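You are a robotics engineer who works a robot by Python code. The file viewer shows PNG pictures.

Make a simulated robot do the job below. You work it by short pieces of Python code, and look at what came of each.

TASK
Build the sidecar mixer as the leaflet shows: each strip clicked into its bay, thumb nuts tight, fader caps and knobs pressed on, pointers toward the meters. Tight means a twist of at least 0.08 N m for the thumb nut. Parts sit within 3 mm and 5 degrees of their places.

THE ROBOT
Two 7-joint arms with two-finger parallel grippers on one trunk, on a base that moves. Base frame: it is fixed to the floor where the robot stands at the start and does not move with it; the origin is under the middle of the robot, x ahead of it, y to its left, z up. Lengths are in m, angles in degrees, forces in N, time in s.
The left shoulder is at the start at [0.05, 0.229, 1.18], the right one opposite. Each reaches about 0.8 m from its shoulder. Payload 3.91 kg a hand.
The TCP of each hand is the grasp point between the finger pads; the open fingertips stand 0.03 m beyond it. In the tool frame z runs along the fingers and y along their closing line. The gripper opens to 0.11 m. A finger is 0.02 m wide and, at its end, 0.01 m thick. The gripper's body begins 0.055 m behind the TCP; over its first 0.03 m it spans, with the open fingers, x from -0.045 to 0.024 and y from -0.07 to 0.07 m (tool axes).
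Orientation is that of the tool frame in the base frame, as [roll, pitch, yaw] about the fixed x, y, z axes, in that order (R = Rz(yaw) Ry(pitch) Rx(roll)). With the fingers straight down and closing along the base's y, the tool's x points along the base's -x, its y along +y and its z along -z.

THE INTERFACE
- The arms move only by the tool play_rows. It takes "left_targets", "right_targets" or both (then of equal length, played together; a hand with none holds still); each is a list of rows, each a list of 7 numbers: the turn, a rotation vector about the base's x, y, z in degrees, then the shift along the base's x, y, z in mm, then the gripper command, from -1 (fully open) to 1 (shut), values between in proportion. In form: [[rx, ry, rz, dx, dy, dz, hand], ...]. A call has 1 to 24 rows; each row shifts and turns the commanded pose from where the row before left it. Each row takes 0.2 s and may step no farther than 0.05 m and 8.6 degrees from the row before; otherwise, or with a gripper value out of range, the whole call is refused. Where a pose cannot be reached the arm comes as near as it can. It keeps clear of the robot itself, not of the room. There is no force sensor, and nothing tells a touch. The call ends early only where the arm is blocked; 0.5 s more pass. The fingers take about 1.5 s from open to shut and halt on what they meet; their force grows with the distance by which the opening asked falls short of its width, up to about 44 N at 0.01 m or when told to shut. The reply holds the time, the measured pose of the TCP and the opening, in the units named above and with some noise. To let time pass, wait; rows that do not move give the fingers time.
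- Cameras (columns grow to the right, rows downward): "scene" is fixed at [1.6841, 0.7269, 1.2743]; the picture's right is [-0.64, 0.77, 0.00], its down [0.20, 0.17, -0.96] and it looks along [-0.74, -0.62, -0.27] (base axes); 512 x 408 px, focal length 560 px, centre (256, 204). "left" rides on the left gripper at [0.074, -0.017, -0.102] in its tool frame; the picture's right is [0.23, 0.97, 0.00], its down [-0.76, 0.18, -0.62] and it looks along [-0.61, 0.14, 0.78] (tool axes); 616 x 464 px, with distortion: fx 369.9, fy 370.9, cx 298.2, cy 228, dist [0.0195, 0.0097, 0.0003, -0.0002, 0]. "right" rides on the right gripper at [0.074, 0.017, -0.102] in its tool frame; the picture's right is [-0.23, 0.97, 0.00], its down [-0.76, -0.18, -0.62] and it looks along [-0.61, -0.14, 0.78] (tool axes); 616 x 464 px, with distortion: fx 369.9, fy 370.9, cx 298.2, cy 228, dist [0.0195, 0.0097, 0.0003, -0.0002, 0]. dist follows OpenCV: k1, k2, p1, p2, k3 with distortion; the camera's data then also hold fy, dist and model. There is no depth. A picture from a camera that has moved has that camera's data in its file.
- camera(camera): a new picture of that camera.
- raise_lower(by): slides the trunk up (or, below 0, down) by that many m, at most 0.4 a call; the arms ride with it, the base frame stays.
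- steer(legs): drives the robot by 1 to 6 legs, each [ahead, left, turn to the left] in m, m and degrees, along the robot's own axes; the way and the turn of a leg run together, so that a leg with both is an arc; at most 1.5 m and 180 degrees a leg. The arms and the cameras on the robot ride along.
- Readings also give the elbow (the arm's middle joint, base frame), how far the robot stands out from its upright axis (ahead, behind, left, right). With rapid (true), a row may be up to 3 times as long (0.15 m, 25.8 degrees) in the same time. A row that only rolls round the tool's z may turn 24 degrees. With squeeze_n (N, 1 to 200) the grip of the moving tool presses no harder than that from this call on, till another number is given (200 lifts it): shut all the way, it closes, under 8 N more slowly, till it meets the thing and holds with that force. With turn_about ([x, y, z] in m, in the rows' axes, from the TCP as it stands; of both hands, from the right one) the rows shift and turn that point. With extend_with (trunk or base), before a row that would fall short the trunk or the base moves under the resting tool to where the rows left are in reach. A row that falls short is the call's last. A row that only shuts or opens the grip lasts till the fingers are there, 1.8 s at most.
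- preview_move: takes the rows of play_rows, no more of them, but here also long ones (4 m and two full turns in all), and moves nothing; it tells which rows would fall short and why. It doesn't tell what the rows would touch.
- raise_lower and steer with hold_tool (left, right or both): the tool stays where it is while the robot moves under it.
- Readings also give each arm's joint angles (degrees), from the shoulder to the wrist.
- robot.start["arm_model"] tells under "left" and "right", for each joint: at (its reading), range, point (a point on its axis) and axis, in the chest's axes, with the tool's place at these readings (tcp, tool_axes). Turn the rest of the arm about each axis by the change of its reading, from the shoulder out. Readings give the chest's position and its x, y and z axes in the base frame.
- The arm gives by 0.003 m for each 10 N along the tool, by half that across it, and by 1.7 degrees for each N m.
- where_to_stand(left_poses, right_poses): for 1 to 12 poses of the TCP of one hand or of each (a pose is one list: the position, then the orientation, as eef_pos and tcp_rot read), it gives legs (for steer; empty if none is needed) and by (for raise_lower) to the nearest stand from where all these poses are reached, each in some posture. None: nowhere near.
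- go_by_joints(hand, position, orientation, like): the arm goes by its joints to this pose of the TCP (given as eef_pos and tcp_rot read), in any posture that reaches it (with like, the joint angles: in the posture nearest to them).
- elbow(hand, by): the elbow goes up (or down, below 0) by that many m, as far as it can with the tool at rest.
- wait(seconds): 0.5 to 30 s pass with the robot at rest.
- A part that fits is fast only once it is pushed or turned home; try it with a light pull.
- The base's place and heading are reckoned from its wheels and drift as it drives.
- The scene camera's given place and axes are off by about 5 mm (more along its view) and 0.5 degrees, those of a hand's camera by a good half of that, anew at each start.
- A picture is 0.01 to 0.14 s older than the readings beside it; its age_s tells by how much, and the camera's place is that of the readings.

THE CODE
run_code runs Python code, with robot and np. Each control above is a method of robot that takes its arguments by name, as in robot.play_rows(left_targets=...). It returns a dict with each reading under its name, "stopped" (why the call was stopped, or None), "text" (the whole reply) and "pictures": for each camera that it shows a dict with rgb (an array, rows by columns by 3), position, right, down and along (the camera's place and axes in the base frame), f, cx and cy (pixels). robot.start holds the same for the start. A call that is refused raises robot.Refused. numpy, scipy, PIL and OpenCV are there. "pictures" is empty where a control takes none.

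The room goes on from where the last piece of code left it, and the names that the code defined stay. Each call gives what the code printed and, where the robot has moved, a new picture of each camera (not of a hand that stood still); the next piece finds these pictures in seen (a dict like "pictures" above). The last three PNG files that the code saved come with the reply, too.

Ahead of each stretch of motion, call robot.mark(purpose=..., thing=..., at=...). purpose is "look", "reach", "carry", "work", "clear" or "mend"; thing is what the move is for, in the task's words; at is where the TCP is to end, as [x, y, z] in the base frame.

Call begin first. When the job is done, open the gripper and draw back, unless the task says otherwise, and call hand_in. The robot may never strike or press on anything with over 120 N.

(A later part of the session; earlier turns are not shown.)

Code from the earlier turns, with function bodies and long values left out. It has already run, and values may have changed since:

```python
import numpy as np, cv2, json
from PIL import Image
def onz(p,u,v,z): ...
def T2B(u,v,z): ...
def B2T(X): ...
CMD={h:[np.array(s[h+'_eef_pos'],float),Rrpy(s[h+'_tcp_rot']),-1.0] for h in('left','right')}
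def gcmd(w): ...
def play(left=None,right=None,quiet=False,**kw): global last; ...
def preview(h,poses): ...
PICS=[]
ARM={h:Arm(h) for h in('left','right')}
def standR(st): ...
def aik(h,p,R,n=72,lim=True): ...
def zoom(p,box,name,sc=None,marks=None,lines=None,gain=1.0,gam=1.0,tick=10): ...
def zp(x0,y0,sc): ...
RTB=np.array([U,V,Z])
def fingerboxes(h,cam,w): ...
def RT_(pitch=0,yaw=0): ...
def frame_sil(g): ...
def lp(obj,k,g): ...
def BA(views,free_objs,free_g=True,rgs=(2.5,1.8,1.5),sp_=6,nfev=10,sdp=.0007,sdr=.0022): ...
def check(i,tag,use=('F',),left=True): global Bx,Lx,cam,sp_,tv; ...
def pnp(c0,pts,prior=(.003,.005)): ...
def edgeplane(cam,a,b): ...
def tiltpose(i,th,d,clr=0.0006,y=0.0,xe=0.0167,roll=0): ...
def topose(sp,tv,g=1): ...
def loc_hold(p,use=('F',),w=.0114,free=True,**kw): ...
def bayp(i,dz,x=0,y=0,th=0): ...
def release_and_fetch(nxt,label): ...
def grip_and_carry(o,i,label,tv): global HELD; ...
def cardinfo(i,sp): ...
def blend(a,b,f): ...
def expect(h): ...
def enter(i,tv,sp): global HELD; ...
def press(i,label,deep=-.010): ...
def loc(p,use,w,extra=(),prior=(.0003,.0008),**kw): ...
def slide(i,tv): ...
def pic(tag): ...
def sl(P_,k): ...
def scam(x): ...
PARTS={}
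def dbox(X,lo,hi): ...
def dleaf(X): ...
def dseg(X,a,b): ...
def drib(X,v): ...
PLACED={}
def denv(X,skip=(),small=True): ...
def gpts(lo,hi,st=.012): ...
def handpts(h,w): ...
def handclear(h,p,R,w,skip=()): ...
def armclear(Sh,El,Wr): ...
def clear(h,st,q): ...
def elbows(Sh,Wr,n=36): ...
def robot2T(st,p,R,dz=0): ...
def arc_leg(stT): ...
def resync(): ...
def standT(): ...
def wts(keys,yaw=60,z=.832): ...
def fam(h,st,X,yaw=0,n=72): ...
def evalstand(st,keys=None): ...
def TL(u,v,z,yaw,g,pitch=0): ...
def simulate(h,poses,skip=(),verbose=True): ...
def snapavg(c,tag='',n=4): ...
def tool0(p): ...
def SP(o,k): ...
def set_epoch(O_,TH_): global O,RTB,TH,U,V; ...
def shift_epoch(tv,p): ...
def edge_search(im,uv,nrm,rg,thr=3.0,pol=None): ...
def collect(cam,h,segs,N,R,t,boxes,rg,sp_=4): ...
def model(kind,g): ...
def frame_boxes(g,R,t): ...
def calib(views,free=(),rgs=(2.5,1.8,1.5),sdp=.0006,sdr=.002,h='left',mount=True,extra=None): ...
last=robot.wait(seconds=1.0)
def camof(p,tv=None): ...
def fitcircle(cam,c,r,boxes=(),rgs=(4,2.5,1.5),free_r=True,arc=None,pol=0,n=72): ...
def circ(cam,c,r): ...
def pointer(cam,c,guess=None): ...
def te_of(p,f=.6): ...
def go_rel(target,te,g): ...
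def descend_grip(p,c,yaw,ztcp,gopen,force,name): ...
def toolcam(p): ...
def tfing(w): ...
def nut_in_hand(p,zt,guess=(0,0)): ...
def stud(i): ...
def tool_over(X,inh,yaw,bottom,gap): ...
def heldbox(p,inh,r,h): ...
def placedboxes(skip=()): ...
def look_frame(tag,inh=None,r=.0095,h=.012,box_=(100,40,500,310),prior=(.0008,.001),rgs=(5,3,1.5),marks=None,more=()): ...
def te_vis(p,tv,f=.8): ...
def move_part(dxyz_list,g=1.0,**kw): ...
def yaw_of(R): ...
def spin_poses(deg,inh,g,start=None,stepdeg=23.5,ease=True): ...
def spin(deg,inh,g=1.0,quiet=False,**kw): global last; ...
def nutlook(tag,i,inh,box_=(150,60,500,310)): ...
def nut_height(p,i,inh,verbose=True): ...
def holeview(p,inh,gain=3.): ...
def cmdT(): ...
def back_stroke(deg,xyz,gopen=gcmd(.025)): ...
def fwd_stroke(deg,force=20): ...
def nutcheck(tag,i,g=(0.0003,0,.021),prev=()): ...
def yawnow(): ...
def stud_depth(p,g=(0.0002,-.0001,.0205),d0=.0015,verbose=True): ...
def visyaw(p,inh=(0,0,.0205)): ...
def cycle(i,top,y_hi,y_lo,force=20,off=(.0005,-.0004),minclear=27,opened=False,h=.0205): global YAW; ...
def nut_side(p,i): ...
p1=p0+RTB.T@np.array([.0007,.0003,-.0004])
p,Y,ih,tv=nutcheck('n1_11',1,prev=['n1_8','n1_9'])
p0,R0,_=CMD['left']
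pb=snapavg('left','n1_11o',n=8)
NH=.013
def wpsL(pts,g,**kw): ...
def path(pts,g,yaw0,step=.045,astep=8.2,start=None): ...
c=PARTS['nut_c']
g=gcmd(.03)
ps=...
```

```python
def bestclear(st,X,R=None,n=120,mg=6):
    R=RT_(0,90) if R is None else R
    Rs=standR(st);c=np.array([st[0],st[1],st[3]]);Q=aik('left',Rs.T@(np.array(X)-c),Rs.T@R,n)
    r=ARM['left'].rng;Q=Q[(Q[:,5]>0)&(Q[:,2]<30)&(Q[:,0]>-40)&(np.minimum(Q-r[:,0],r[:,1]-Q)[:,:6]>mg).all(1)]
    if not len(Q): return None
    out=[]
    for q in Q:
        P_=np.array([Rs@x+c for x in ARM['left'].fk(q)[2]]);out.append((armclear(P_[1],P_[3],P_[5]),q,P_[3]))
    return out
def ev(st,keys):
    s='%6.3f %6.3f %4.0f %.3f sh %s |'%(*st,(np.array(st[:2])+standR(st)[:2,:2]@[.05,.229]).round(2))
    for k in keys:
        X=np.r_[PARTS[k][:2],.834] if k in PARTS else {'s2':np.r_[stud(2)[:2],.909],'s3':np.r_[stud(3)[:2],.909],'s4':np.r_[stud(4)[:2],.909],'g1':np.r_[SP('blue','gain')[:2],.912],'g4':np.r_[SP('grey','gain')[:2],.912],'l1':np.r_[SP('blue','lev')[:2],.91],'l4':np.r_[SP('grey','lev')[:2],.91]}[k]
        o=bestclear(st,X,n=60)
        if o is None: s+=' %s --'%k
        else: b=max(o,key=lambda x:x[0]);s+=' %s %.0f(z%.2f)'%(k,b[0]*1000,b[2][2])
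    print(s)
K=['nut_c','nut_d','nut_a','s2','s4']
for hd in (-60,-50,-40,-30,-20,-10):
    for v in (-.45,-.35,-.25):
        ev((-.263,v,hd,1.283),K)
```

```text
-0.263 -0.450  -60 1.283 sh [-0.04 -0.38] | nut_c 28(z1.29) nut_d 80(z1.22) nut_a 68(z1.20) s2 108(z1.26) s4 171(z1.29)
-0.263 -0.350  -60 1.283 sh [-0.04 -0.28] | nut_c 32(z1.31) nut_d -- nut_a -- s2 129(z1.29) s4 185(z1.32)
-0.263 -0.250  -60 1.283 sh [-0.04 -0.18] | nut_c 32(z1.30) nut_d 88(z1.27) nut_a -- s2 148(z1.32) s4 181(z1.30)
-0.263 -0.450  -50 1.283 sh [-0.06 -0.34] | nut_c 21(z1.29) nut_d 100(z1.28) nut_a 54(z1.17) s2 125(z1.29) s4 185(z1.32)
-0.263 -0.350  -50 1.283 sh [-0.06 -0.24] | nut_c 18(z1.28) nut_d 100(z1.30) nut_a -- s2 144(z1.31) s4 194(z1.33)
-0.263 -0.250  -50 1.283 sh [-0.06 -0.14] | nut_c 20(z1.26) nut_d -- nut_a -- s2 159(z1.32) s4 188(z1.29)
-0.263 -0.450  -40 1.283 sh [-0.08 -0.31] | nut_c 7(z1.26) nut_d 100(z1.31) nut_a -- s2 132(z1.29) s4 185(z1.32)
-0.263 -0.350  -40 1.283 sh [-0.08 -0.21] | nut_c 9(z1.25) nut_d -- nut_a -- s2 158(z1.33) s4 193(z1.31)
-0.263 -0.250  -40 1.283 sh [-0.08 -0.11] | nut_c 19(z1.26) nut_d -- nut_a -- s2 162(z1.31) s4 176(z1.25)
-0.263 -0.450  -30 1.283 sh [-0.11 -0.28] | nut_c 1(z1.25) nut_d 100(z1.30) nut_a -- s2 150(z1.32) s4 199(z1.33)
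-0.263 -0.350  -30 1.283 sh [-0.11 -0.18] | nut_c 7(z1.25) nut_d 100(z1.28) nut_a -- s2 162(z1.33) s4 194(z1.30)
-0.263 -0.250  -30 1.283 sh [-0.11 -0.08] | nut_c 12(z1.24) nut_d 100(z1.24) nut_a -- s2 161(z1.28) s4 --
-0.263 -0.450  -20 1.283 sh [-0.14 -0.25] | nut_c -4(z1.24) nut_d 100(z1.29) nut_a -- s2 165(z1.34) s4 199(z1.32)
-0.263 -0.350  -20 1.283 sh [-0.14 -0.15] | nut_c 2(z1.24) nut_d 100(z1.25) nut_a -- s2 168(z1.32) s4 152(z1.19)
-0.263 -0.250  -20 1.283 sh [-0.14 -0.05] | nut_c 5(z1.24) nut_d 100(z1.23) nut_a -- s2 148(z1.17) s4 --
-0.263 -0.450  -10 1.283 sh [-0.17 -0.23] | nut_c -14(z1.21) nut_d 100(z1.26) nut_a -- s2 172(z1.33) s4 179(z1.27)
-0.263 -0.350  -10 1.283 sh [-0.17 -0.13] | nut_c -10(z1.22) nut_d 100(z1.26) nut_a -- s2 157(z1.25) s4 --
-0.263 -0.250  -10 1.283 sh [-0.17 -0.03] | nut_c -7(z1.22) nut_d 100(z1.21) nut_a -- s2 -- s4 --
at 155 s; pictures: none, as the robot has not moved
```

```python
st=standT();X=np.r_[PARTS['nut_c'][:2]-.003,.834]
Rs=standR(st);c0=np.array([st[0],st[1],st[3]]);Q=aik('left',Rs.T@(X-c0),Rs.T@RT_(0,135),72,lim=False)
r=ARM['left'].rng
for q in Q[Q[:,5]>0]:
    P_=np.array([Rs@x+c0 for x in ARM['left'].fk(q)[2]]);m=np.minimum(q-r[:,0],r[:,1]-q)[:6].min()
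    if P_[3][2]>1.18 and m>-25: print(q.round(),P_[3].round(3),'clear %.0f'%(armclear(P_[1],P_[3],P_[5])*1000),'margin %.0f'%m)
xs=[p for p in PICS if p['tag'] in('x','stand')]
Image.fromarray(np.vstack([np.hstack([zoom(p,(140,20,440,260),None,sc=2,tick=0,gam=.7) for p in xs[:2]]),np.hstack([zoom(p,(140,20,440,260),None,sc=2,tick=0,gam=.7) for p in [xs[-1],pic('s_n1b')]])])).save('a.png')
```

```text
[ -51.   64.   24.   86. -106.   60.  -11.] [0.109 0.001 1.18 ] clear -21 margin 15
[ -54.   67.   23.   86. -103.   56.  -10.] [ 0.118 -0.     1.194] clear -16 margin 12
[ -58.   70.   23.   86. -100.   53.   -9.] [ 0.128 -0.003  1.207] clear -11 margin 8
[-62.  73.  23.  86. -96.  50.  -8.] [ 0.138 -0.007  1.22 ] clear -6 margin 4
[-67.  76.  24.  86. -93.  46.  -8.] [ 0.147 -0.013  1.233] clear -2 margin -1
[-74.  79.  27.  86. -89.  43.  -8.] [ 0.157 -0.02   1.245] clear 3 margin -8
[-85.  82.  34.  86. -86.  39.  -8.] [ 0.167 -0.028  1.256] clear 7 margin -19
[171.  85. 127.  86. -72.  29. -12.] [ 0.195 -0.06   1.283] clear 18 margin -1
[149.  83. 145.  86. -66.  26. -14.] [ 0.203 -0.072  1.29 ] clear 21 margin 2
[138.  80. 152.  86. -59.  23. -18.] [ 0.211 -0.085  1.297] clear 23 margin -5
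[130.  77. 156.  86. -50.  20. -24.] [ 0.219 -0.1    1.302] clear 25 margin -9
[125.  74. 157.  86. -39.  18. -32.] [ 0.226 -0.114  1.305] clear 27 margin -10
[121.  71. 157.  86. -25.  16. -42.] [ 0.232 -0.13   1.308] clear 29 margin -10
[117.  68. 157.  86. -10.  15. -54.] [ 0.238 -0.145  1.309] clear 30 margin -10
[114.  64. 156.  86.   7.  15. -68.] [ 0.243 -0.161  1.309] clear 31 margin -9
[111.  61. 155.  86.  23.  15. -81.] [ 0.248 -0.178  1.308] clear 32 margin -8
[108.  58. 154.  86.  37.  17. -91.] [ 0.251 -0.194  1.306] clear 32 margin -7
[ 105.   55.  153.   86.   48.   20. -100.] [ 0.254 -0.21   1.302] clear 33 margin -6
[ 103.   52.  151.   86.   57.   22. -105.] [ 0.255 -0.226  1.297] clear 33 margin -4
[ 100.   50.  149.   86.   65.   25. -110.] [ 0.256 -0.242  1.292] clear 32 margin -2
[  97.   47.  148.   86.   71.   29. -112.] [ 0.257 -0.257  1.284] clear 32 margin -1
[  95.   44.  146.   86.   76.   32. -114.] [ 0.256 -0.272  1.276] clear 31 margin 1
[  92.   41.  144.   86.   81.   35. -116.] [ 0.254 -0.286  1.267] clear 30 margin 3
[  90.   38.  142.   86.   85.   39. -116.] [ 0.252 -0.299  1.257] clear 29 margin 5
[  87.   36.  140.   86.   89.   42. -117.] [ 0.249 -0.311  1.246] clear 27 margin 7
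[  84.   33.  137.   86.   92.   46. -116.] [ 0.245 -0.323  1.235] clear 24 margin 10
[  81.   31.  135.   86.   96.   49. -116.] [ 0.24  -0.333  1.222] clear 21 margin 12
[  79.   29.  133.   86.   99.   52. -116.] [ 0.234 -0.342  1.21 ] clear 17 margin 14
[  76.   26.  130.   86.  102.   56. -115.] [ 0.228 -0.35   1.196] clear 13 margin 17
[  73.   24.  128.   86.  105.   59. -114.] [ 0.221 -0.357  1.182] clear 7 margin 19
[ 129.  116. -156.   86. -106.   60.  -11.] [0.109 0.001 1.18 ] clear -21 margin -9
[ 126.  113. -157.   86. -103.   56.  -10.] [ 0.118 -0.     1.194] clear -16 margin -10
[ 122.  110. -157.   86. -100.   53.   -9.] [ 0.128 -0.003  1.208] clear -11 margin -10
[ 118.  107. -157.   86.  -96.   50.   -8.] [ 0.138 -0.007  1.22 ] clear -6 margin -10
[ 113.  104. -156.   86.  -93.   46.   -8.] [ 0.147 -0.013  1.233] clear -2 margin -9
[ 106.  101. -153.   86.  -89.   43.   -8.] [ 0.157 -0.02   1.245] clear 3 margin -6
[  95.   98. -146.   86.  -86.   39.   -8.] [ 0.167 -0.028  1.256] clear 7 margin 1
[  75.   95. -129.   86.  -82.   36.   -9.] [ 0.176 -0.037  1.266] clear 12 margin 18
[ 34.  94. -92.  86. -77.  32. -10.] [ 0.186 -0.048  1.275] clear 16 margin 53
[ -9.  95. -53.  86. -72.  29. -12.] [ 0.195 -0.06   1.283] clear 18 margin 52
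[-31.  97. -35.  86. -66.  26. -14.] [ 0.203 -0.072  1.29 ] clear 21 margin 35
[-42. 100. -28.  86. -59.  23. -18.] [ 0.211 -0.085  1.297] clear 23 margin 24
[-50. 103. -24.  86. -50.  20. -24.] [ 0.219 -0.1    1.302] clear 25 margin 16
[-55. 106. -23.  86. -39.  18. -32.] [ 0.226 -0.114  1.305] clear 27 margin 11
[-59. 109. -23.  86. -25.  16. -42.] [ 0.232 -0.13   1.308] clear 29 margin 7
[-63. 112. -23.  86. -10.  15. -54.] [ 0.238 -0.145  1.309] clear 30 margin 3
[-66. 116. -24.  86.   7.  15. -68.] [ 0.243 -0.161  1.309] clear 31 margin -0
[-69. 119. -25.  86.  23.  15. -81.] [ 0.248 -0.178  1.308] clear 32 margin -3
[-72. 122. -26.  86.  37.  17. -91.] [ 0.251 -0.194  1.306] clear 32 margin -6
[ -75.  125.  -27.   86.   48.   20. -100.] [ 0.254 -0.21   1.302] clear 33 margin -9
[ -77.  128.  -29.   86.   57.   22. -105.] [ 0.255 -0.226  1.297] clear 33 margin -11
[ -80.  130.  -31.   86.   65.   25. -110.] [ 0.256 -0.242  1.291] clear 32 margin -14
[ -83.  133.  -32.   86.   71.   29. -112.] [ 0.257 -0.257  1.284] clear 32 margin -17
[ -85.  136.  -34.   86.   76.   32. -114.] [ 0.256 -0.272  1.276] clear 31 margin -19
[ -88.  139.  -36.   86.   81.   35. -116.] [ 0.254 -0.286  1.267] clear 30 margin -22
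[ -90.  142.  -38.   86.   85.   39. -116.] [ 0.252 -0.299  1.257] clear 29 margin -24
at 155 s; pictures: a.png
```

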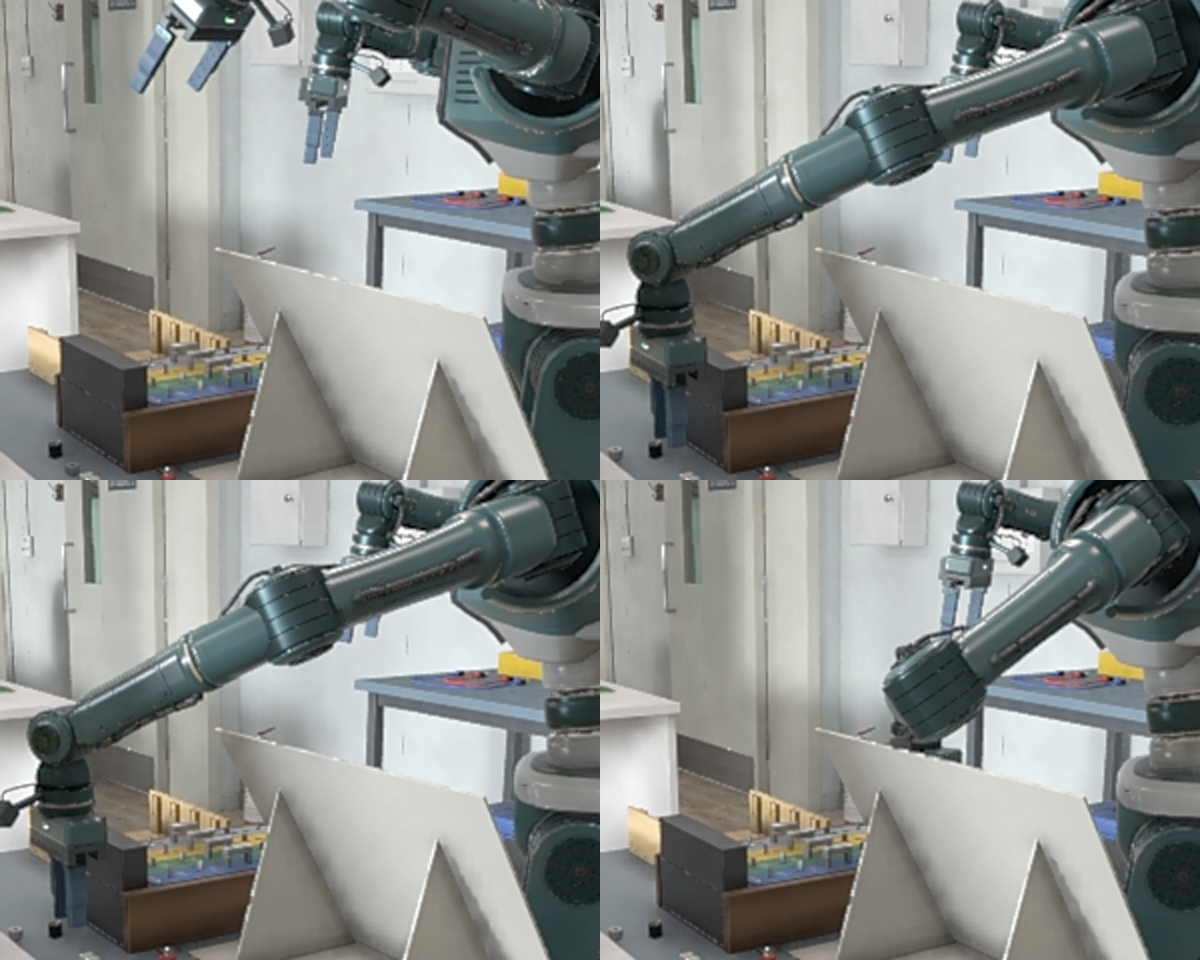

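```python
c=PARTS['nut_c'];g=gcmd(.03);yw=45
f=lambda t:-130+(yw+130)*t
ps=path([(.052,-.492,.935,-130),(.08,-.51,.985,f(.12)),(.30,-.545,.995,f(.45)),(.385,-.47,.985,f(.62)),(.375,-.22,.96,f(.95)),(.35,-.145,.925,yw)],g,-130)
o=simulate('left',ps,skip=('nut_c','nut1'))
for x in o[::2]: print(x)
preview('left',ps[:24])
print(len(ps))
```

```text
sim: arm 53 fingers (32, 'bridge') body (37, 'leaflet') joint margin 6 ok True end [109, 111, -131, 94, -99, 68, -97] [0.118 0.008 1.23 ]
(0, True, 127, (72, 'handles'), (97, 'handles'), 6, [96, 38, -131, 127, -111, 58, -166], array([ 0.244, -0.331,  1.286]))
(2, True, 145, (69, 'handles'), (110, 'leaflet'), 14, [101, 41, -127, 127, -102, 61, -158], array([ 0.247, -0.31 ,  1.309]))
(4, True, 136, (59, 'handles'), (85, 'leaflet'), 17, [104, 46, -126, 121, -95, 63, -155], array([ 0.251, -0.284,  1.316]))
(6, True, 118, (61, 'handles'), (66, 'leaflet'), 19, [104, 49, -126, 111, -90, 63, -153], array([ 0.253, -0.267,  1.314]))
(8, True, 114, (53, 'bridge'), (54, 'leaflet'), 22, [103, 50, -125, 99, -85, 64, -150], array([ 0.253, -0.264,  1.311]))
(10, True, 125, (39, 'bridge'), (54, 'leaflet'), 23, [101, 49, -124, 86, -80, 66, -146], array([ 0.253, -0.27 ,  1.306]))
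(12, True, 126, (34, 'bridge'), (41, 'leaflet'), 22, [101, 54, -125, 82, -79, 65, -140], array([ 0.255, -0.242,  1.3  ]))
(14, True, 121, (34, 'bridge'), (44, 'leaflet'), 20, [102, 60, -127, 80, -79, 65, -132], array([ 0.253, -0.21 ,  1.296]))
(16, True, 127, (73, 'bridge'), (37, 'leaflet'), 17, [106, 72, -130, 87, -84, 65, -118], array([ 0.239, -0.147,  1.291]))
(18, True, 115, (119, 'leaflet'), (40, 'leaflet'), 15, [109, 84, -132, 92, -89, 67, -107], array([ 0.213, -0.088,  1.276]))
(20, True, 98, (112, 'leaflet'), (49, 'leaflet'), 16, [111, 96, -131, 93, -94, 70, -99], array([ 0.176, -0.04 ,  1.255]))
(22, True, 63, (87, 'black_b'), (43, 'leaflet'), 17, [110, 108, -130, 94, -98, 69, -97], array([0.13 , 0.   , 1.234]))
every row is in reach
24
at 155 s; pictures: scene
```

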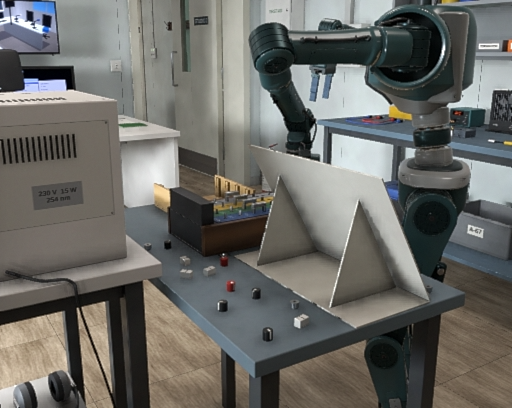

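```python
robot.mark(purpose='reach',thing='second thumb nut',at=list(T2B(c[0],c[1],.834)))
play(left=ps);YAW=45
print(last['chest position'])
ps=path([(c[0]-.003,c[1]-.003,.866,yw),(c[0]-.003,c[1]-.003,.834,yw)],g,45,step=.02)
o=simulate('left',ps,skip=('nut_c','nut1'))
for x in o: print(x)
```

```text
left t 160.5 pos [0.894  0.1171 0.9262] T [ 0.3455 -0.1446  0.9255] err mm [-4.2  1.9  0.5] deg [-0.31 -0.04 -0.14] open 0.03 q [93.8, 107.4, -123.6, 94.4, -93.6, 59.9, -96.2] elbowT [0.133 0.001 1.267] stop None
[0.2511, 0.1198, 1.2836]
sim: arm 12 fingers (34, 'rib1') body (29, 'rib1') joint margin 0 ok True end [92, 95, -147, 84, -82, 36, -99] [ 0.176 -0.038  1.265]
(0, True, 56, (75, 'black_b'), (44, 'leaflet'), 21, [94, 106, -126, 93, -93, 58, -97], array([ 0.136, -0.001,  1.267]))
(1, True, 43, (62, 'black_b'), (48, 'leaflet'), 18, [93, 105, -129, 92, -92, 54, -97], array([ 0.139, -0.004,  1.266]))
(2, True, 30, (52, 'rib1'), (45, 'leaflet'), 14, [93, 104, -133, 90, -91, 49, -97], array([ 0.144, -0.008,  1.266]))
(3, True, 19, (41, 'rib1'), (36, 'rib1'), 9, [93, 102, -138, 89, -89, 45, -98], array([ 0.151, -0.014,  1.266]))
(4, True, 14, (36, 'rib1'), (31, 'rib1'), 3, [93, 98, -144, 86, -85, 39, -98], array([ 0.167, -0.029,  1.265]))
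(5, True, 12, (34, 'rib1'), (29, 'rib1'), 0, [92, 95, -147, 84, -82, 36, -99], array([ 0.176, -0.038,  1.265]))
at 160 s; pictures: scene, left
```

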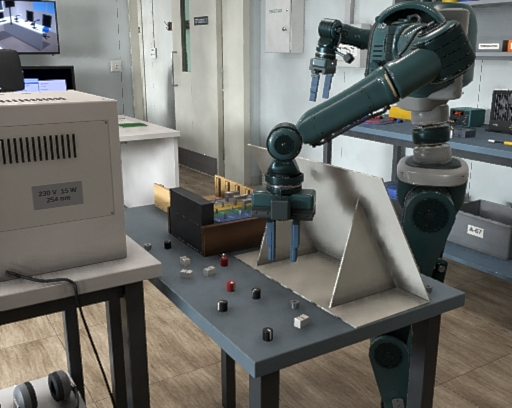

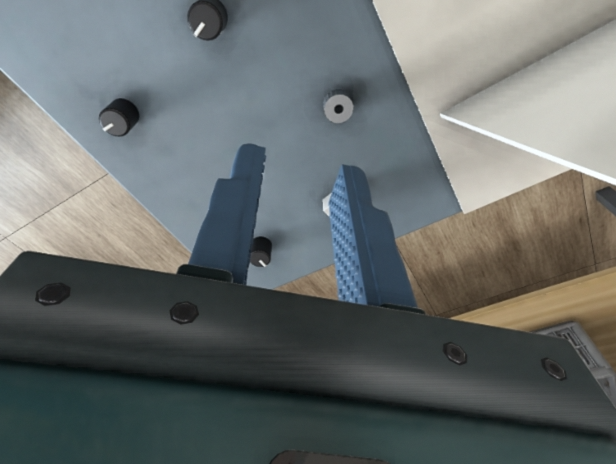

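```python
p=snapavg('left','nut_c high');cam=camof(p)
for k in PARTS:
    if k[:3]=='nut': PARTS[k][2]=.8125
X=onz(cam,338,108,.8125);c,r,n_,e=fitcircle(cam,X,.0086,rgs=(4,2.5,1.5),pol=0);print('nut_c',c,r,n_,e);PARTS['nut_c']=c
L=[circ(cam,c,r)]
for k,uv in (('black_b',(203,21)),('black_c',(113,122)),('black_d',(261,258))):
    X=onz(cam,*uv,.8175);print(k,X,PARTS[k]);L.append(circ(cam,X,.0075))
zoom(cam,(80,0,400,280),'a.png',lines=L,gam=.7,tick=20);
```

```text
nut_c [ 0.3269 -0.1306  0.8125] 0.008562816277292844 72 0.06740766845798467
black_b [ 0.3639 -0.2083  0.8175] [ 0.3646 -0.2056  0.8175]
black_c [ 0.4451 -0.1959  0.8175] [ 0.4457 -0.1965  0.8175]
black_d [ 0.4338 -0.0595  0.8175] [ 0.4435 -0.0526  0.8175]
at 160 s; pictures: a.png
```

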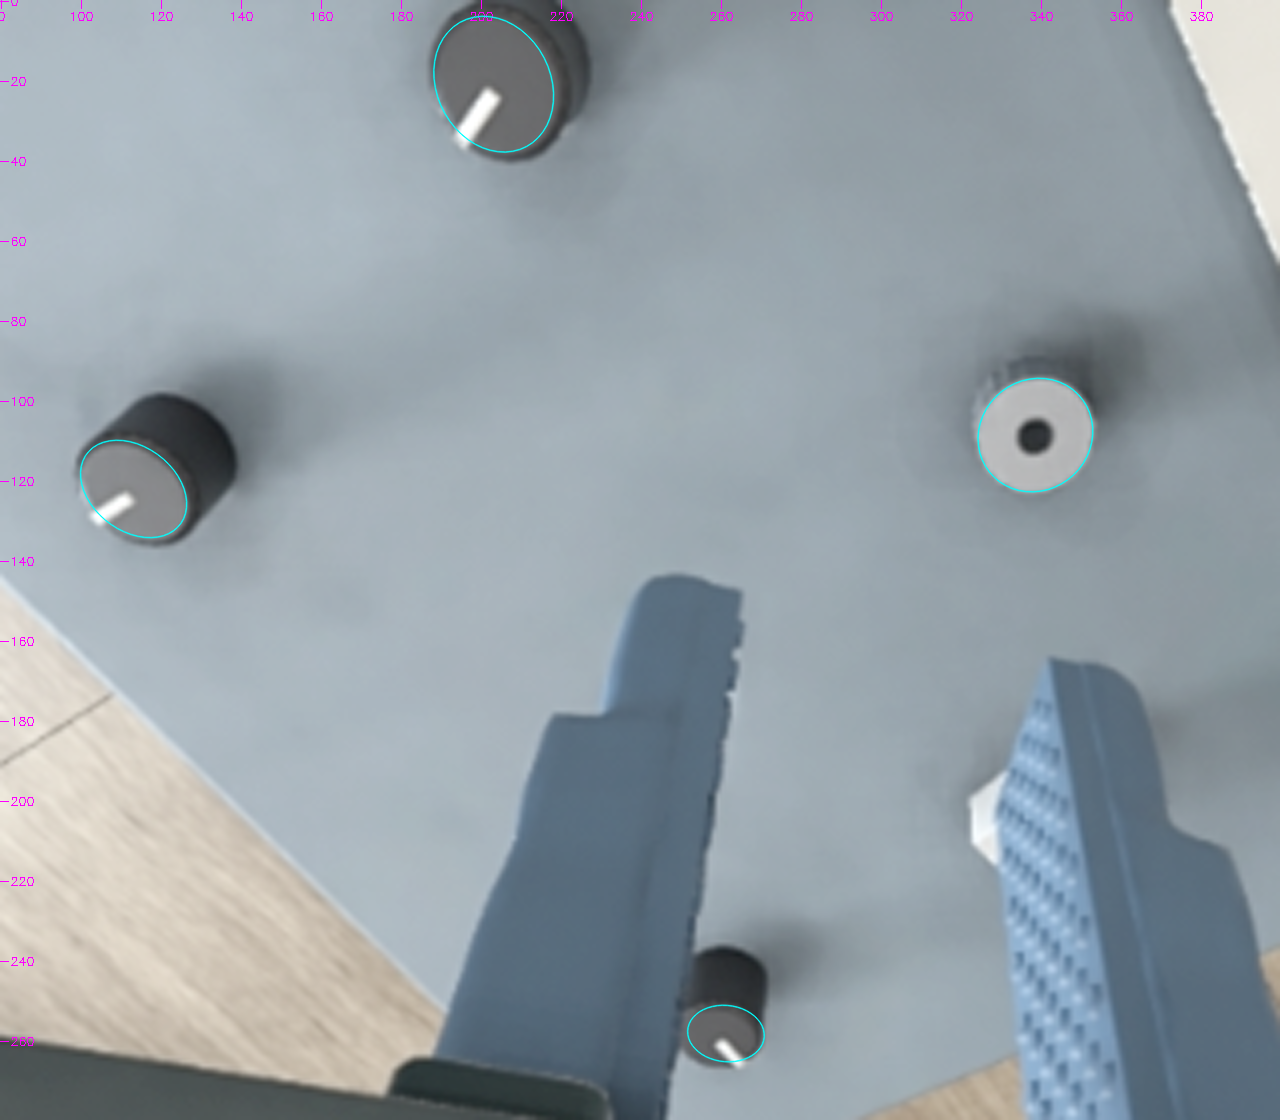

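```python
for k,uv in (('black_b',(203.5,21.5)),('black_c',(113,123)),('black_d',(260,258.5))): PARTS[k]=onz(cam,*uv,.8175)
c=PARTS['nut_c']
ps=path([(c[0]+.003,c[1]-.002,.885,yw),(c[0]+.002,c[1],.862,yw)],g,45,step=.025)
o=simulate('left',ps,skip=('nut_c','nut1'))
play(left=ps)
p=snapavg('left','nut_c hover');cam=camof(p)
c,r,n_,e=fitcircle(cam,c,.0086,boxes=fingerboxes('left',cam,p['w']),rgs=(6,4,2.5,1.5),pol=0);print('nut_c',c,r,n_,e)
zoom(cam,(200,60,420,240),'a.png',lines=[circ(cam,c,r)],gam=.7,tick=20);
o=simulate('left',path([(c[0],c[1],.8335,yw)],g,45,step=.012),skip=('nut_c','nut1'))
s=snapavg('scene','s_c');zoom(s,(220,60,420,330),'b.png',gam=.7,tick=0);
```

```text
sim: arm 17 fingers (42, 'rib1') body (36, 'rib1') joint margin 9 ok True end [93, 102, -138, 89, -90, 45, -96] [ 0.152 -0.015  1.266]
left t 161.9 pos [0.8804 0.1364 0.8631] T [ 0.3263 -0.1308  0.8624] err mm [-2.6  0.6  0.4] deg [-0.22  0.   -0.24] open 0.03 q [84.7, 100.3, -132.7, 89.8, -88.2, 41.9, -96.4] elbowT [ 0.155 -0.019  1.277] stop None
nut_c [ 0.3264 -0.132   0.8125] 0.008524480968184315 72 0.06291654425777543
sim: arm 11 fingers (34, 'rib1') body (29, 'rib1') joint margin 8 ok True end [83, 94, -139, 86, -83, 34, -97] [ 0.181 -0.042  1.271]
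at 162 s; pictures: scene, left, a.png, b.png
```

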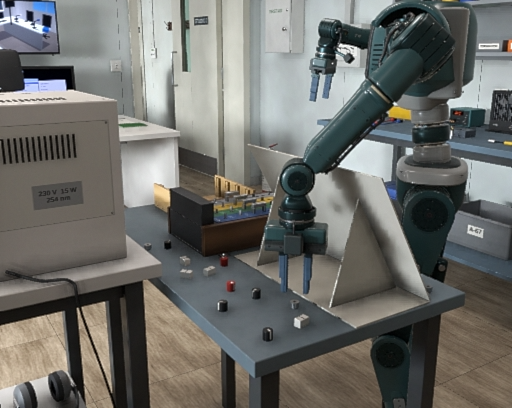

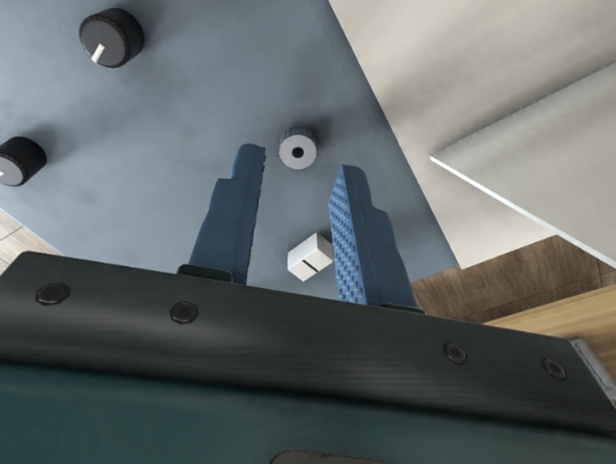

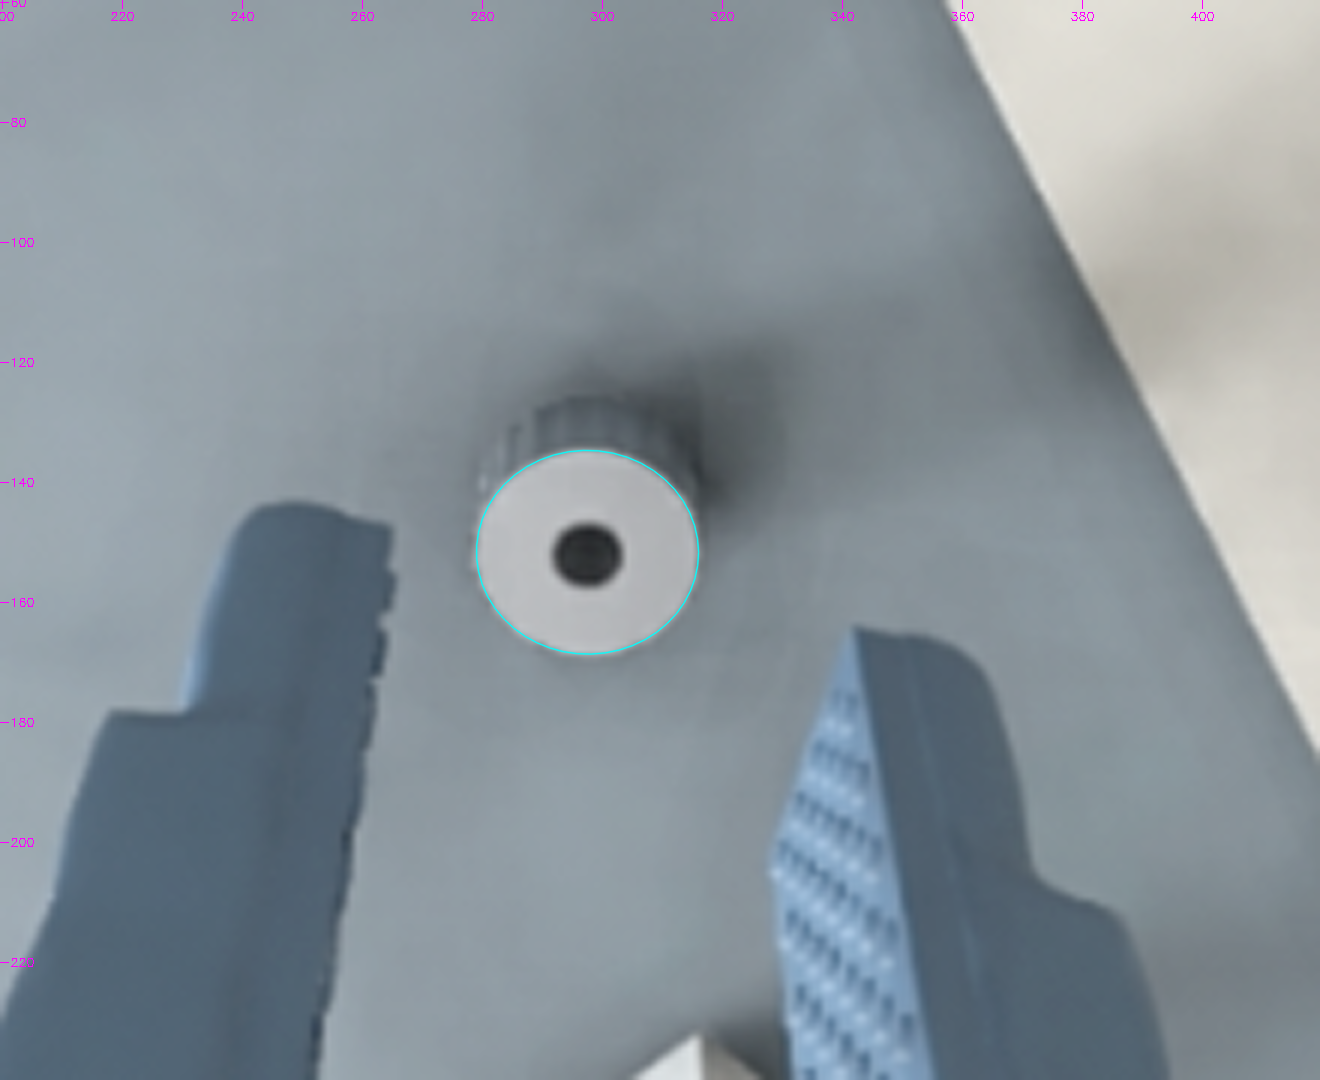

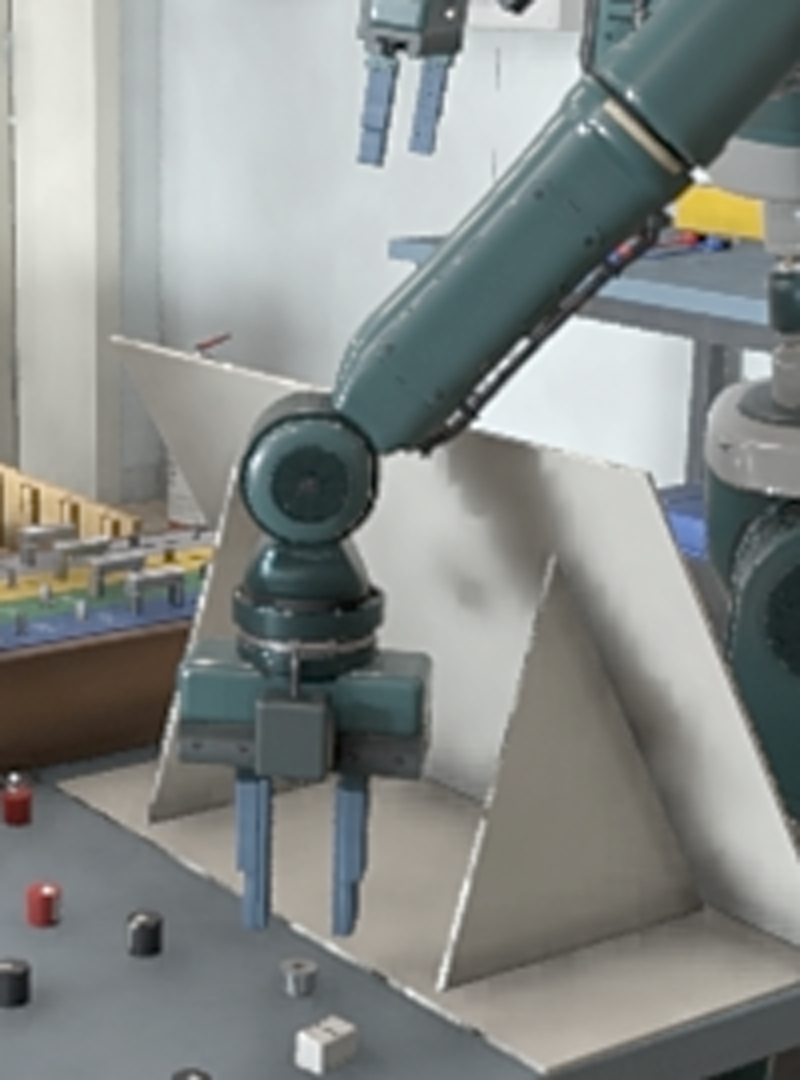

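```python
PARTS['nut_c']=c
zoom(cam,(270,215,350,295),'b.png',gam=1,tick=10);
descend_grip(p,c,45,.8335,g,20,'nut_c')
p=snapavg('left','nut_c gripped');tv=tool0(p);print(tv[0])
NIH=nut_in_hand(p,tv[0][2]-.8125)
zoom(p,(230,120,370,230),'a.png',sc=7,gam=.7,tick=0);
```

```text
sim: arm 12 fingers (35, 'rib1') body (30, 'rib1') joint margin 7 ok True end [83, 93, -140, 85, -82, 34, -97] [ 0.182 -0.043  1.271]
left t 164.1 pos [0.8812 0.1346 0.8356] T [ 0.3276 -0.1323  0.8349] err mm [-0.9 -0.2  1.8] deg [-0.22  0.   -0.14] open 0.0162 q [82.3, 93.8, -138.4, 85.5, -82.3, 34.0, -97.2] elbowT [ 0.183 -0.043  1.269] stop None
[ 0.3276 -0.1323  0.8349]
nut in hand [-1.69 -0.09 22.44] r 2.78 48 rim [-1.69 -0.08 22.44] r 8.59
at 164 s; pictures: scene, left, b.png, a.png
```

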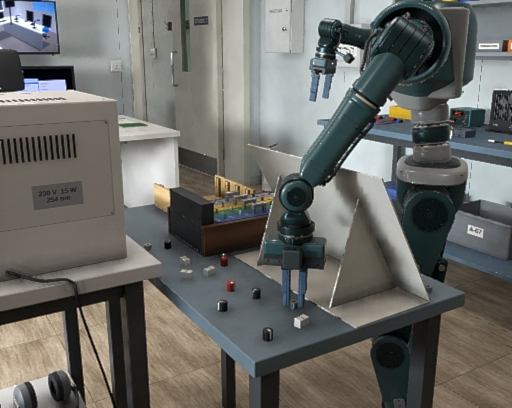

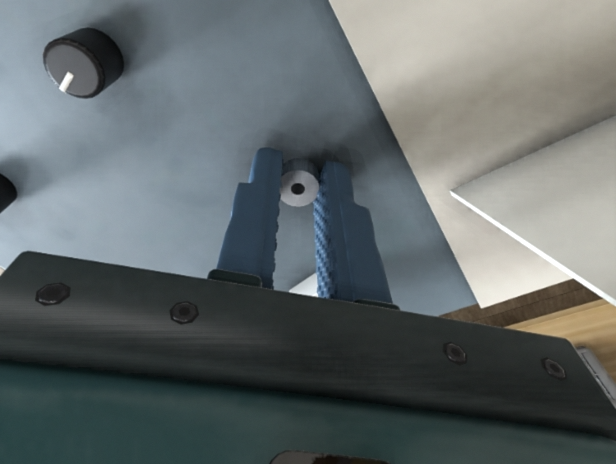

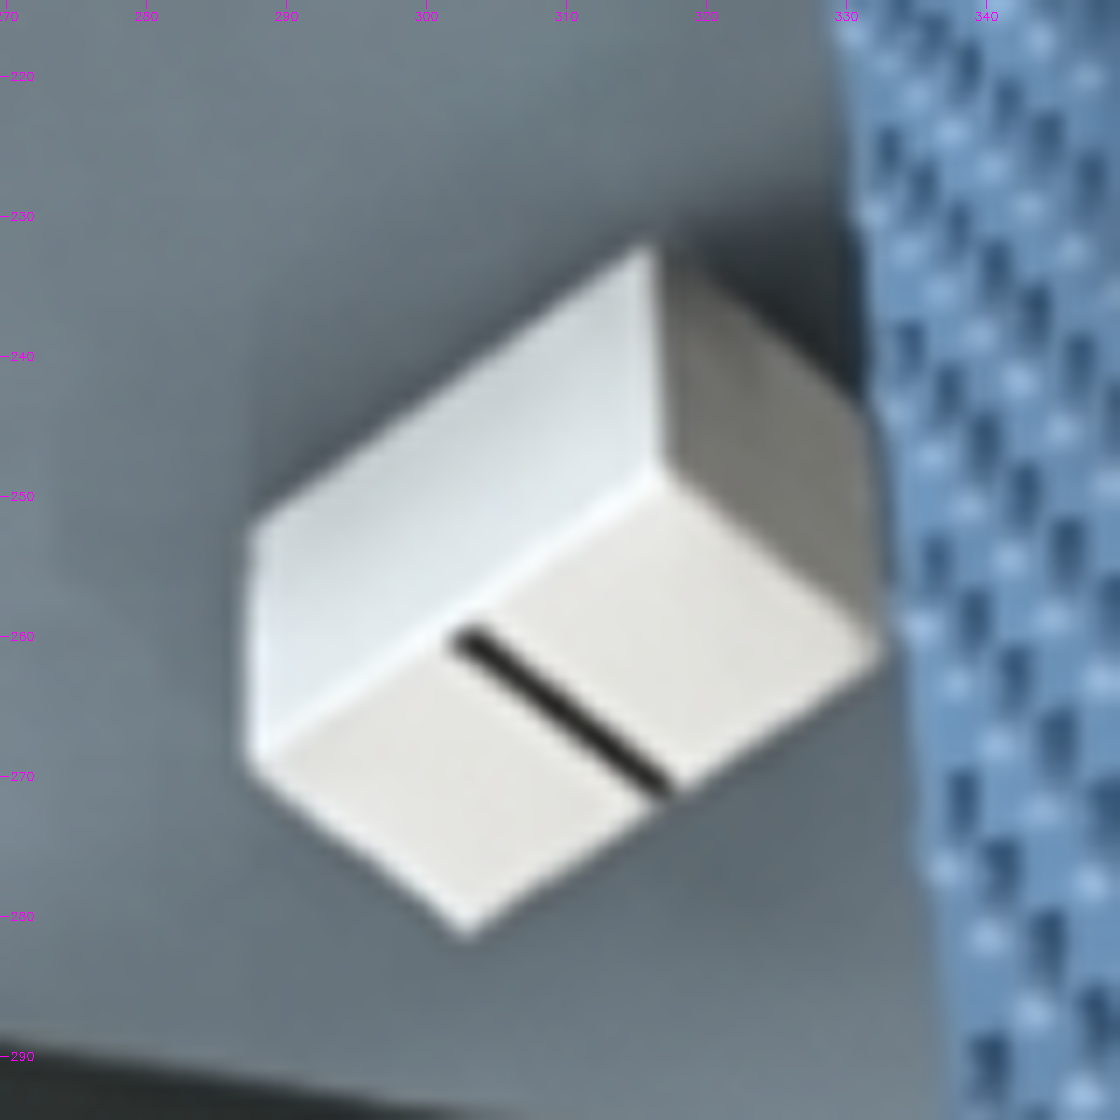

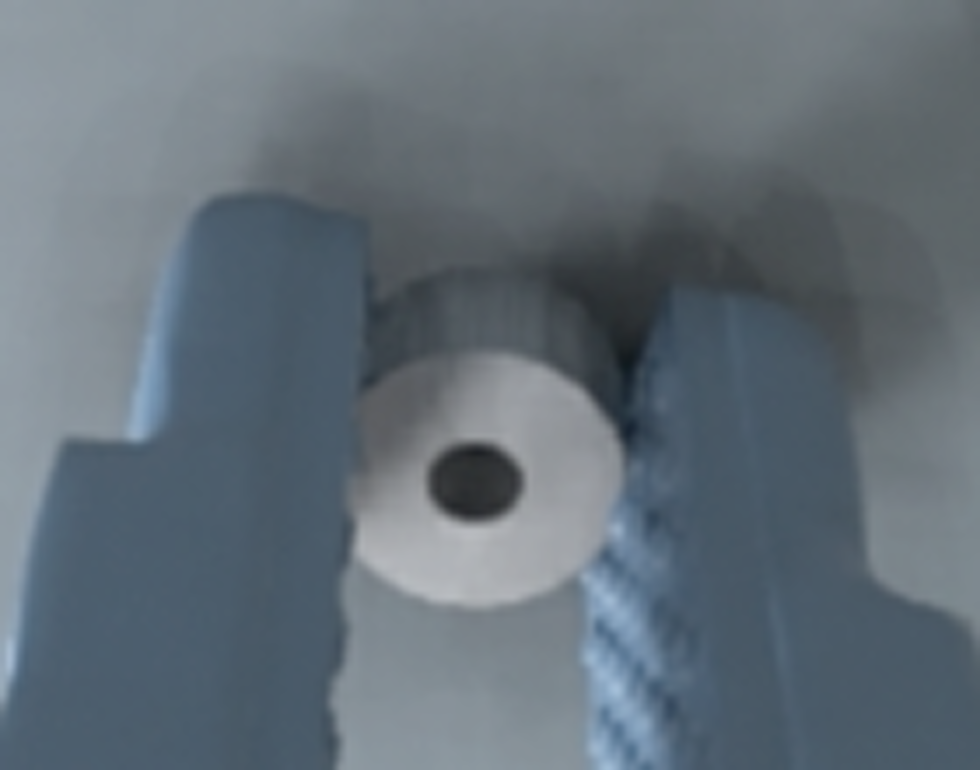

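```python
cam=camof(pic('nut_c hover'));f_=zp(270,215,14)
Xs=[onz(cam,*f_(*q),.8142) for q in [(665,478),(885,655),(467,938),(245,768)]];PARTS['cap_d']=np.mean(Xs,0)
d=(Xs[3]+Xs[2]-Xs[0]-Xs[1])/2;CAPY={'cap_d':np.degrees(np.arctan2(d[1],d[0]))};print(PARTS['cap_d'],CAPY,np.linalg.norm(d),np.linalg.norm(Xs[1]-Xs[0]))
del PARTS['nut_c']
Y2=195
t,R=tool_over(stud(2),NIH,Y2,NIH[2]+NH,.006);t=t+[.0007,-.0003,-.0005];print(t)
f=lambda s:45+(Y2-45)*s
ps=path([(.333,-.134,.87,45),(.365,-.17,.94,f(.1)),(.385,-.47,.985,f(.45)),(.30,-.545,.995,f(.6)),(.10,-.54,.985,f(.9)),(t[0],t[1],t[2]+.022,Y2),(t[0],t[1],t[2],Y2)],1.0,45)
o=simulate('left',ps)
for x in o[::2]+o[-1:]: print(x)
```

```text
[ 0.3578 -0.0686  0.8142] {'cap_d': np.float64(11.919716194049528)} 0.023426143529667157 0.013234836581001233
[ 0.0534 -0.537   0.926 ]
sim: arm 19 fingers (27, 'nut1') body (38, 'rib1') joint margin 12 ok True end [85, 35, -118, 117, -110, 65, 153] [ 0.239 -0.343  1.25 ]
(0, True, 19, (43, 'cap_d'), (38, 'rib1'), 12, [84, 98, -135, 88, -86, 40, -96], array([ 0.168, -0.027,  1.274]))
(2, True, 73, (83, 'black_b'), (61, 'leaflet'), 26, [89, 102, -121, 92, -91, 58, -82], array([ 0.152, -0.013,  1.275]))
(4, True, 96, (103, 'red_b'), (63, 'leaflet'), 29, [91, 94, -118, 94, -92, 63, -57], array([ 0.184, -0.046,  1.276]))
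(6, True, 112, (116, 'rib2'), (72, 'leaflet'), 30, [92, 82, -117, 91, -90, 65, -33], array([ 0.22 , -0.099,  1.278]))
(8, True, 124, (60, 'bridge'), (75, 'leaflet'), 32, [92, 69, -115, 84, -87, 67, -13], array([ 0.247, -0.166,  1.281]))
(10, True, 129, (32, 'bridge'), (81, 'leaflet'), 33, [92, 57, -114, 79, -84, 69, 8], array([ 0.257, -0.227,  1.284]))
(12, True, 121, (38, 'bridge'), (78, 'leaflet'), 33, [94, 51, -114, 85, -86, 69, 36], array([ 0.257, -0.26 ,  1.29 ]))
(14, True, 113, (66, 'bridge'), (55, 'leaflet'), 32, [95, 50, -115, 98, -90, 68, 65], array([ 0.256, -0.265,  1.294]))
(16, True, 120, (60, 'handles'), (69, 'leaflet'), 31, [95, 48, -116, 109, -94, 68, 96], array([ 0.255, -0.277,  1.295]))
(18, True, 137, (70, 'handles'), (93, 'leaflet'), 27, [93, 43, -116, 117, -99, 68, 126], array([ 0.251, -0.306,  1.29 ]))
(20, True, 125, (39, 'nut1'), (98, 'leaflet'), 19, [87, 36, -117, 119, -107, 66, 153], array([ 0.242, -0.339,  1.263]))
(21, True, 112, (27, 'nut1'), (90, 'leaflet'), 19, [85, 35, -118, 117, -110, 65, 153], array([ 0.239, -0.343,  1.25 ]))
at 164 s; pictures: none, as the robot has not moved
```

```python
Y2=203
t,R=tool_over(stud(2),NIH,Y2,NIH[2]+NH,.006);t=t+[.0007,-.0003,-.0005]
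f=lambda s:45+(Y2-45)*s
ps=path([(.333,-.134,.87,45),(.365,-.17,.94,f(.1)),(.385,-.47,.985,f(.45)),(.30,-.545,.995,f(.6)),(.10,-.54,.985,f(.9)),(t[0],t[1],t[2]+.022,Y2),(t[0],t[1],t[2],Y2)],1.0,45)
robot.mark(purpose='carry',thing='thumb nut onto the stud of the PHONE strip',at=list(T2B(*t)))
play(left=ps);YAW=Y2
def nut_aim(tag,i,inh):
    p,cam,tv=look_frame(tag,inh,h=.013,box_=(150,60,500,310),marks=[stud(i)])
    c=nut_in_hand(p,inh[2],inh[:2]);b=tv[0]+tv[1]@np.array([c[0],c[1],c[2]+NH]);e=b-stud(i)
    print('nut bottom - stud top',(e*1000).round(2),'tilt',np.degrees(np.arccos(-tv[1][2,2])).round(2));return p,cam,tv,c,e
p,cam,tv,NIH,e=nut_aim('n2 hover',2,NIH)
```

```text
left t 169.7 pos [ 0.4879 -0.1598  0.9291] T [ 0.0527 -0.5395  0.9284] err mm [-1.4 -2.4  2.4] deg [ 0.11 -0.09 -0.24] open 0.0162 q [76.7, 37.8, -108.3, 116.9, -112.1, 72.2, 157.8] elbowT [ 0.24  -0.329  1.219] stop None
locate n 487 med px 0.14 corr [-0.08  0.29  0.22] [0.22 0.29 0.12] sd mm [0.17 0.19 0.09]
  vis-meas [-0.52  0.57  0.37  0.22  0.29  0.12]
  vis-cmd [-1.1  -2.13  2.78  0.35  0.24 -0.12]
nut in hand [-1.58 -0.11 22.44] r 2.76 48 rim [-1.58 -0.14 22.44] r 8.60
nut bottom - stud top [-0.46 -2.15  8.28] tilt 0.43
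at 170 s; pictures: scene, left, a.png
```

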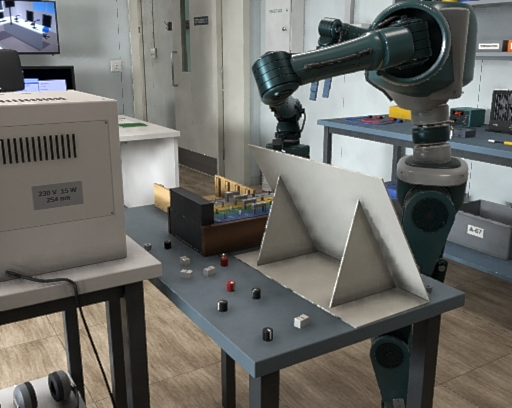

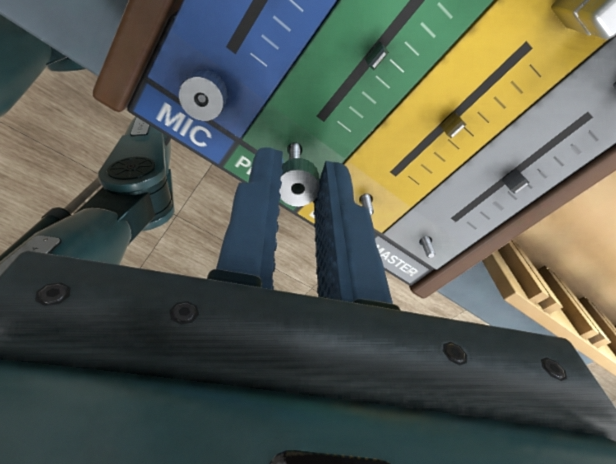

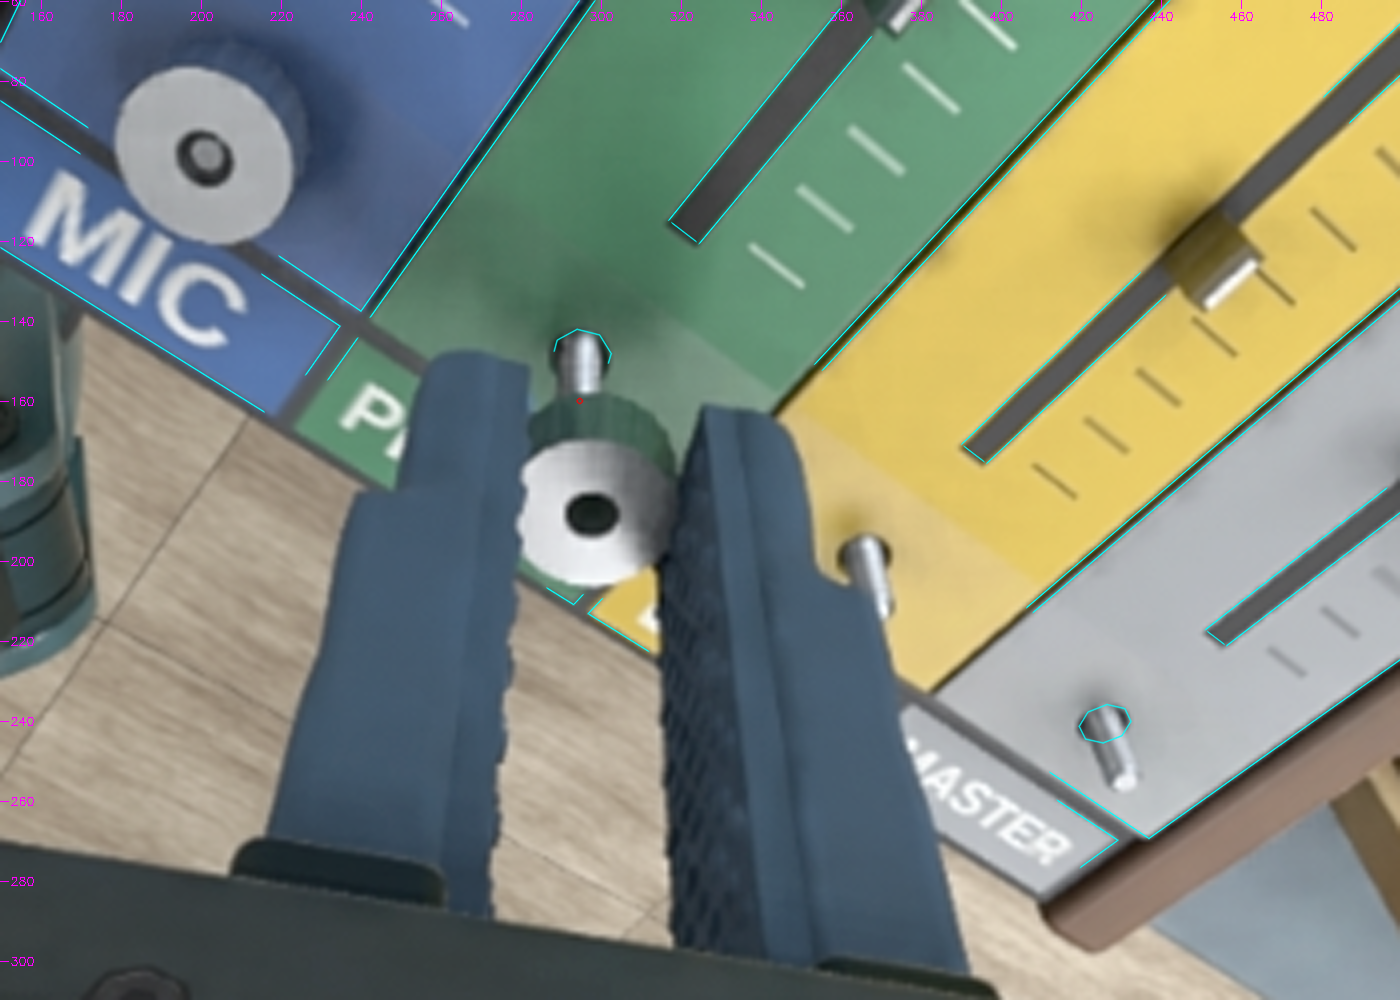

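```python
move_part([(0.0003,0.0016,-0.002),(0.0003,0.0016,-0.0052)])
p,cam,tv,NIH,e=nut_aim('n2 tip',2,NIH)
```

```text
left t 170.6 pos [ 0.4895 -0.1582  0.9232] T [ 0.0537 -0.5374  0.9225] err mm [-0.6 -2.2  1.7] deg [ 0.01 -0.1  -0.24] open 0.0162 q [76.0, 38.1, -108.7, 116.6, -113.1, 71.6, 157.7] elbowT [ 0.239 -0.321  1.215] stop None
locate n 498 med px 0.16 corr [ 0.55  0.24 -0.01] [0.38 0.3  0.14] sd mm [0.16 0.11 0.09]
  vis-meas [0.11 0.79 0.01 0.38 0.3  0.14]
  vis-cmd [ 0.22 -1.47  1.72  0.42  0.21 -0.1 ]
nut in hand [-1.59 -0.11 22.44] r 2.75 48 rim [-1.62 -0.16 22.44] r 8.62
nut bottom - stud top [1.18 0.15 2.02] tilt 0.47
at 171 s; pictures: scene, left, a.png
```

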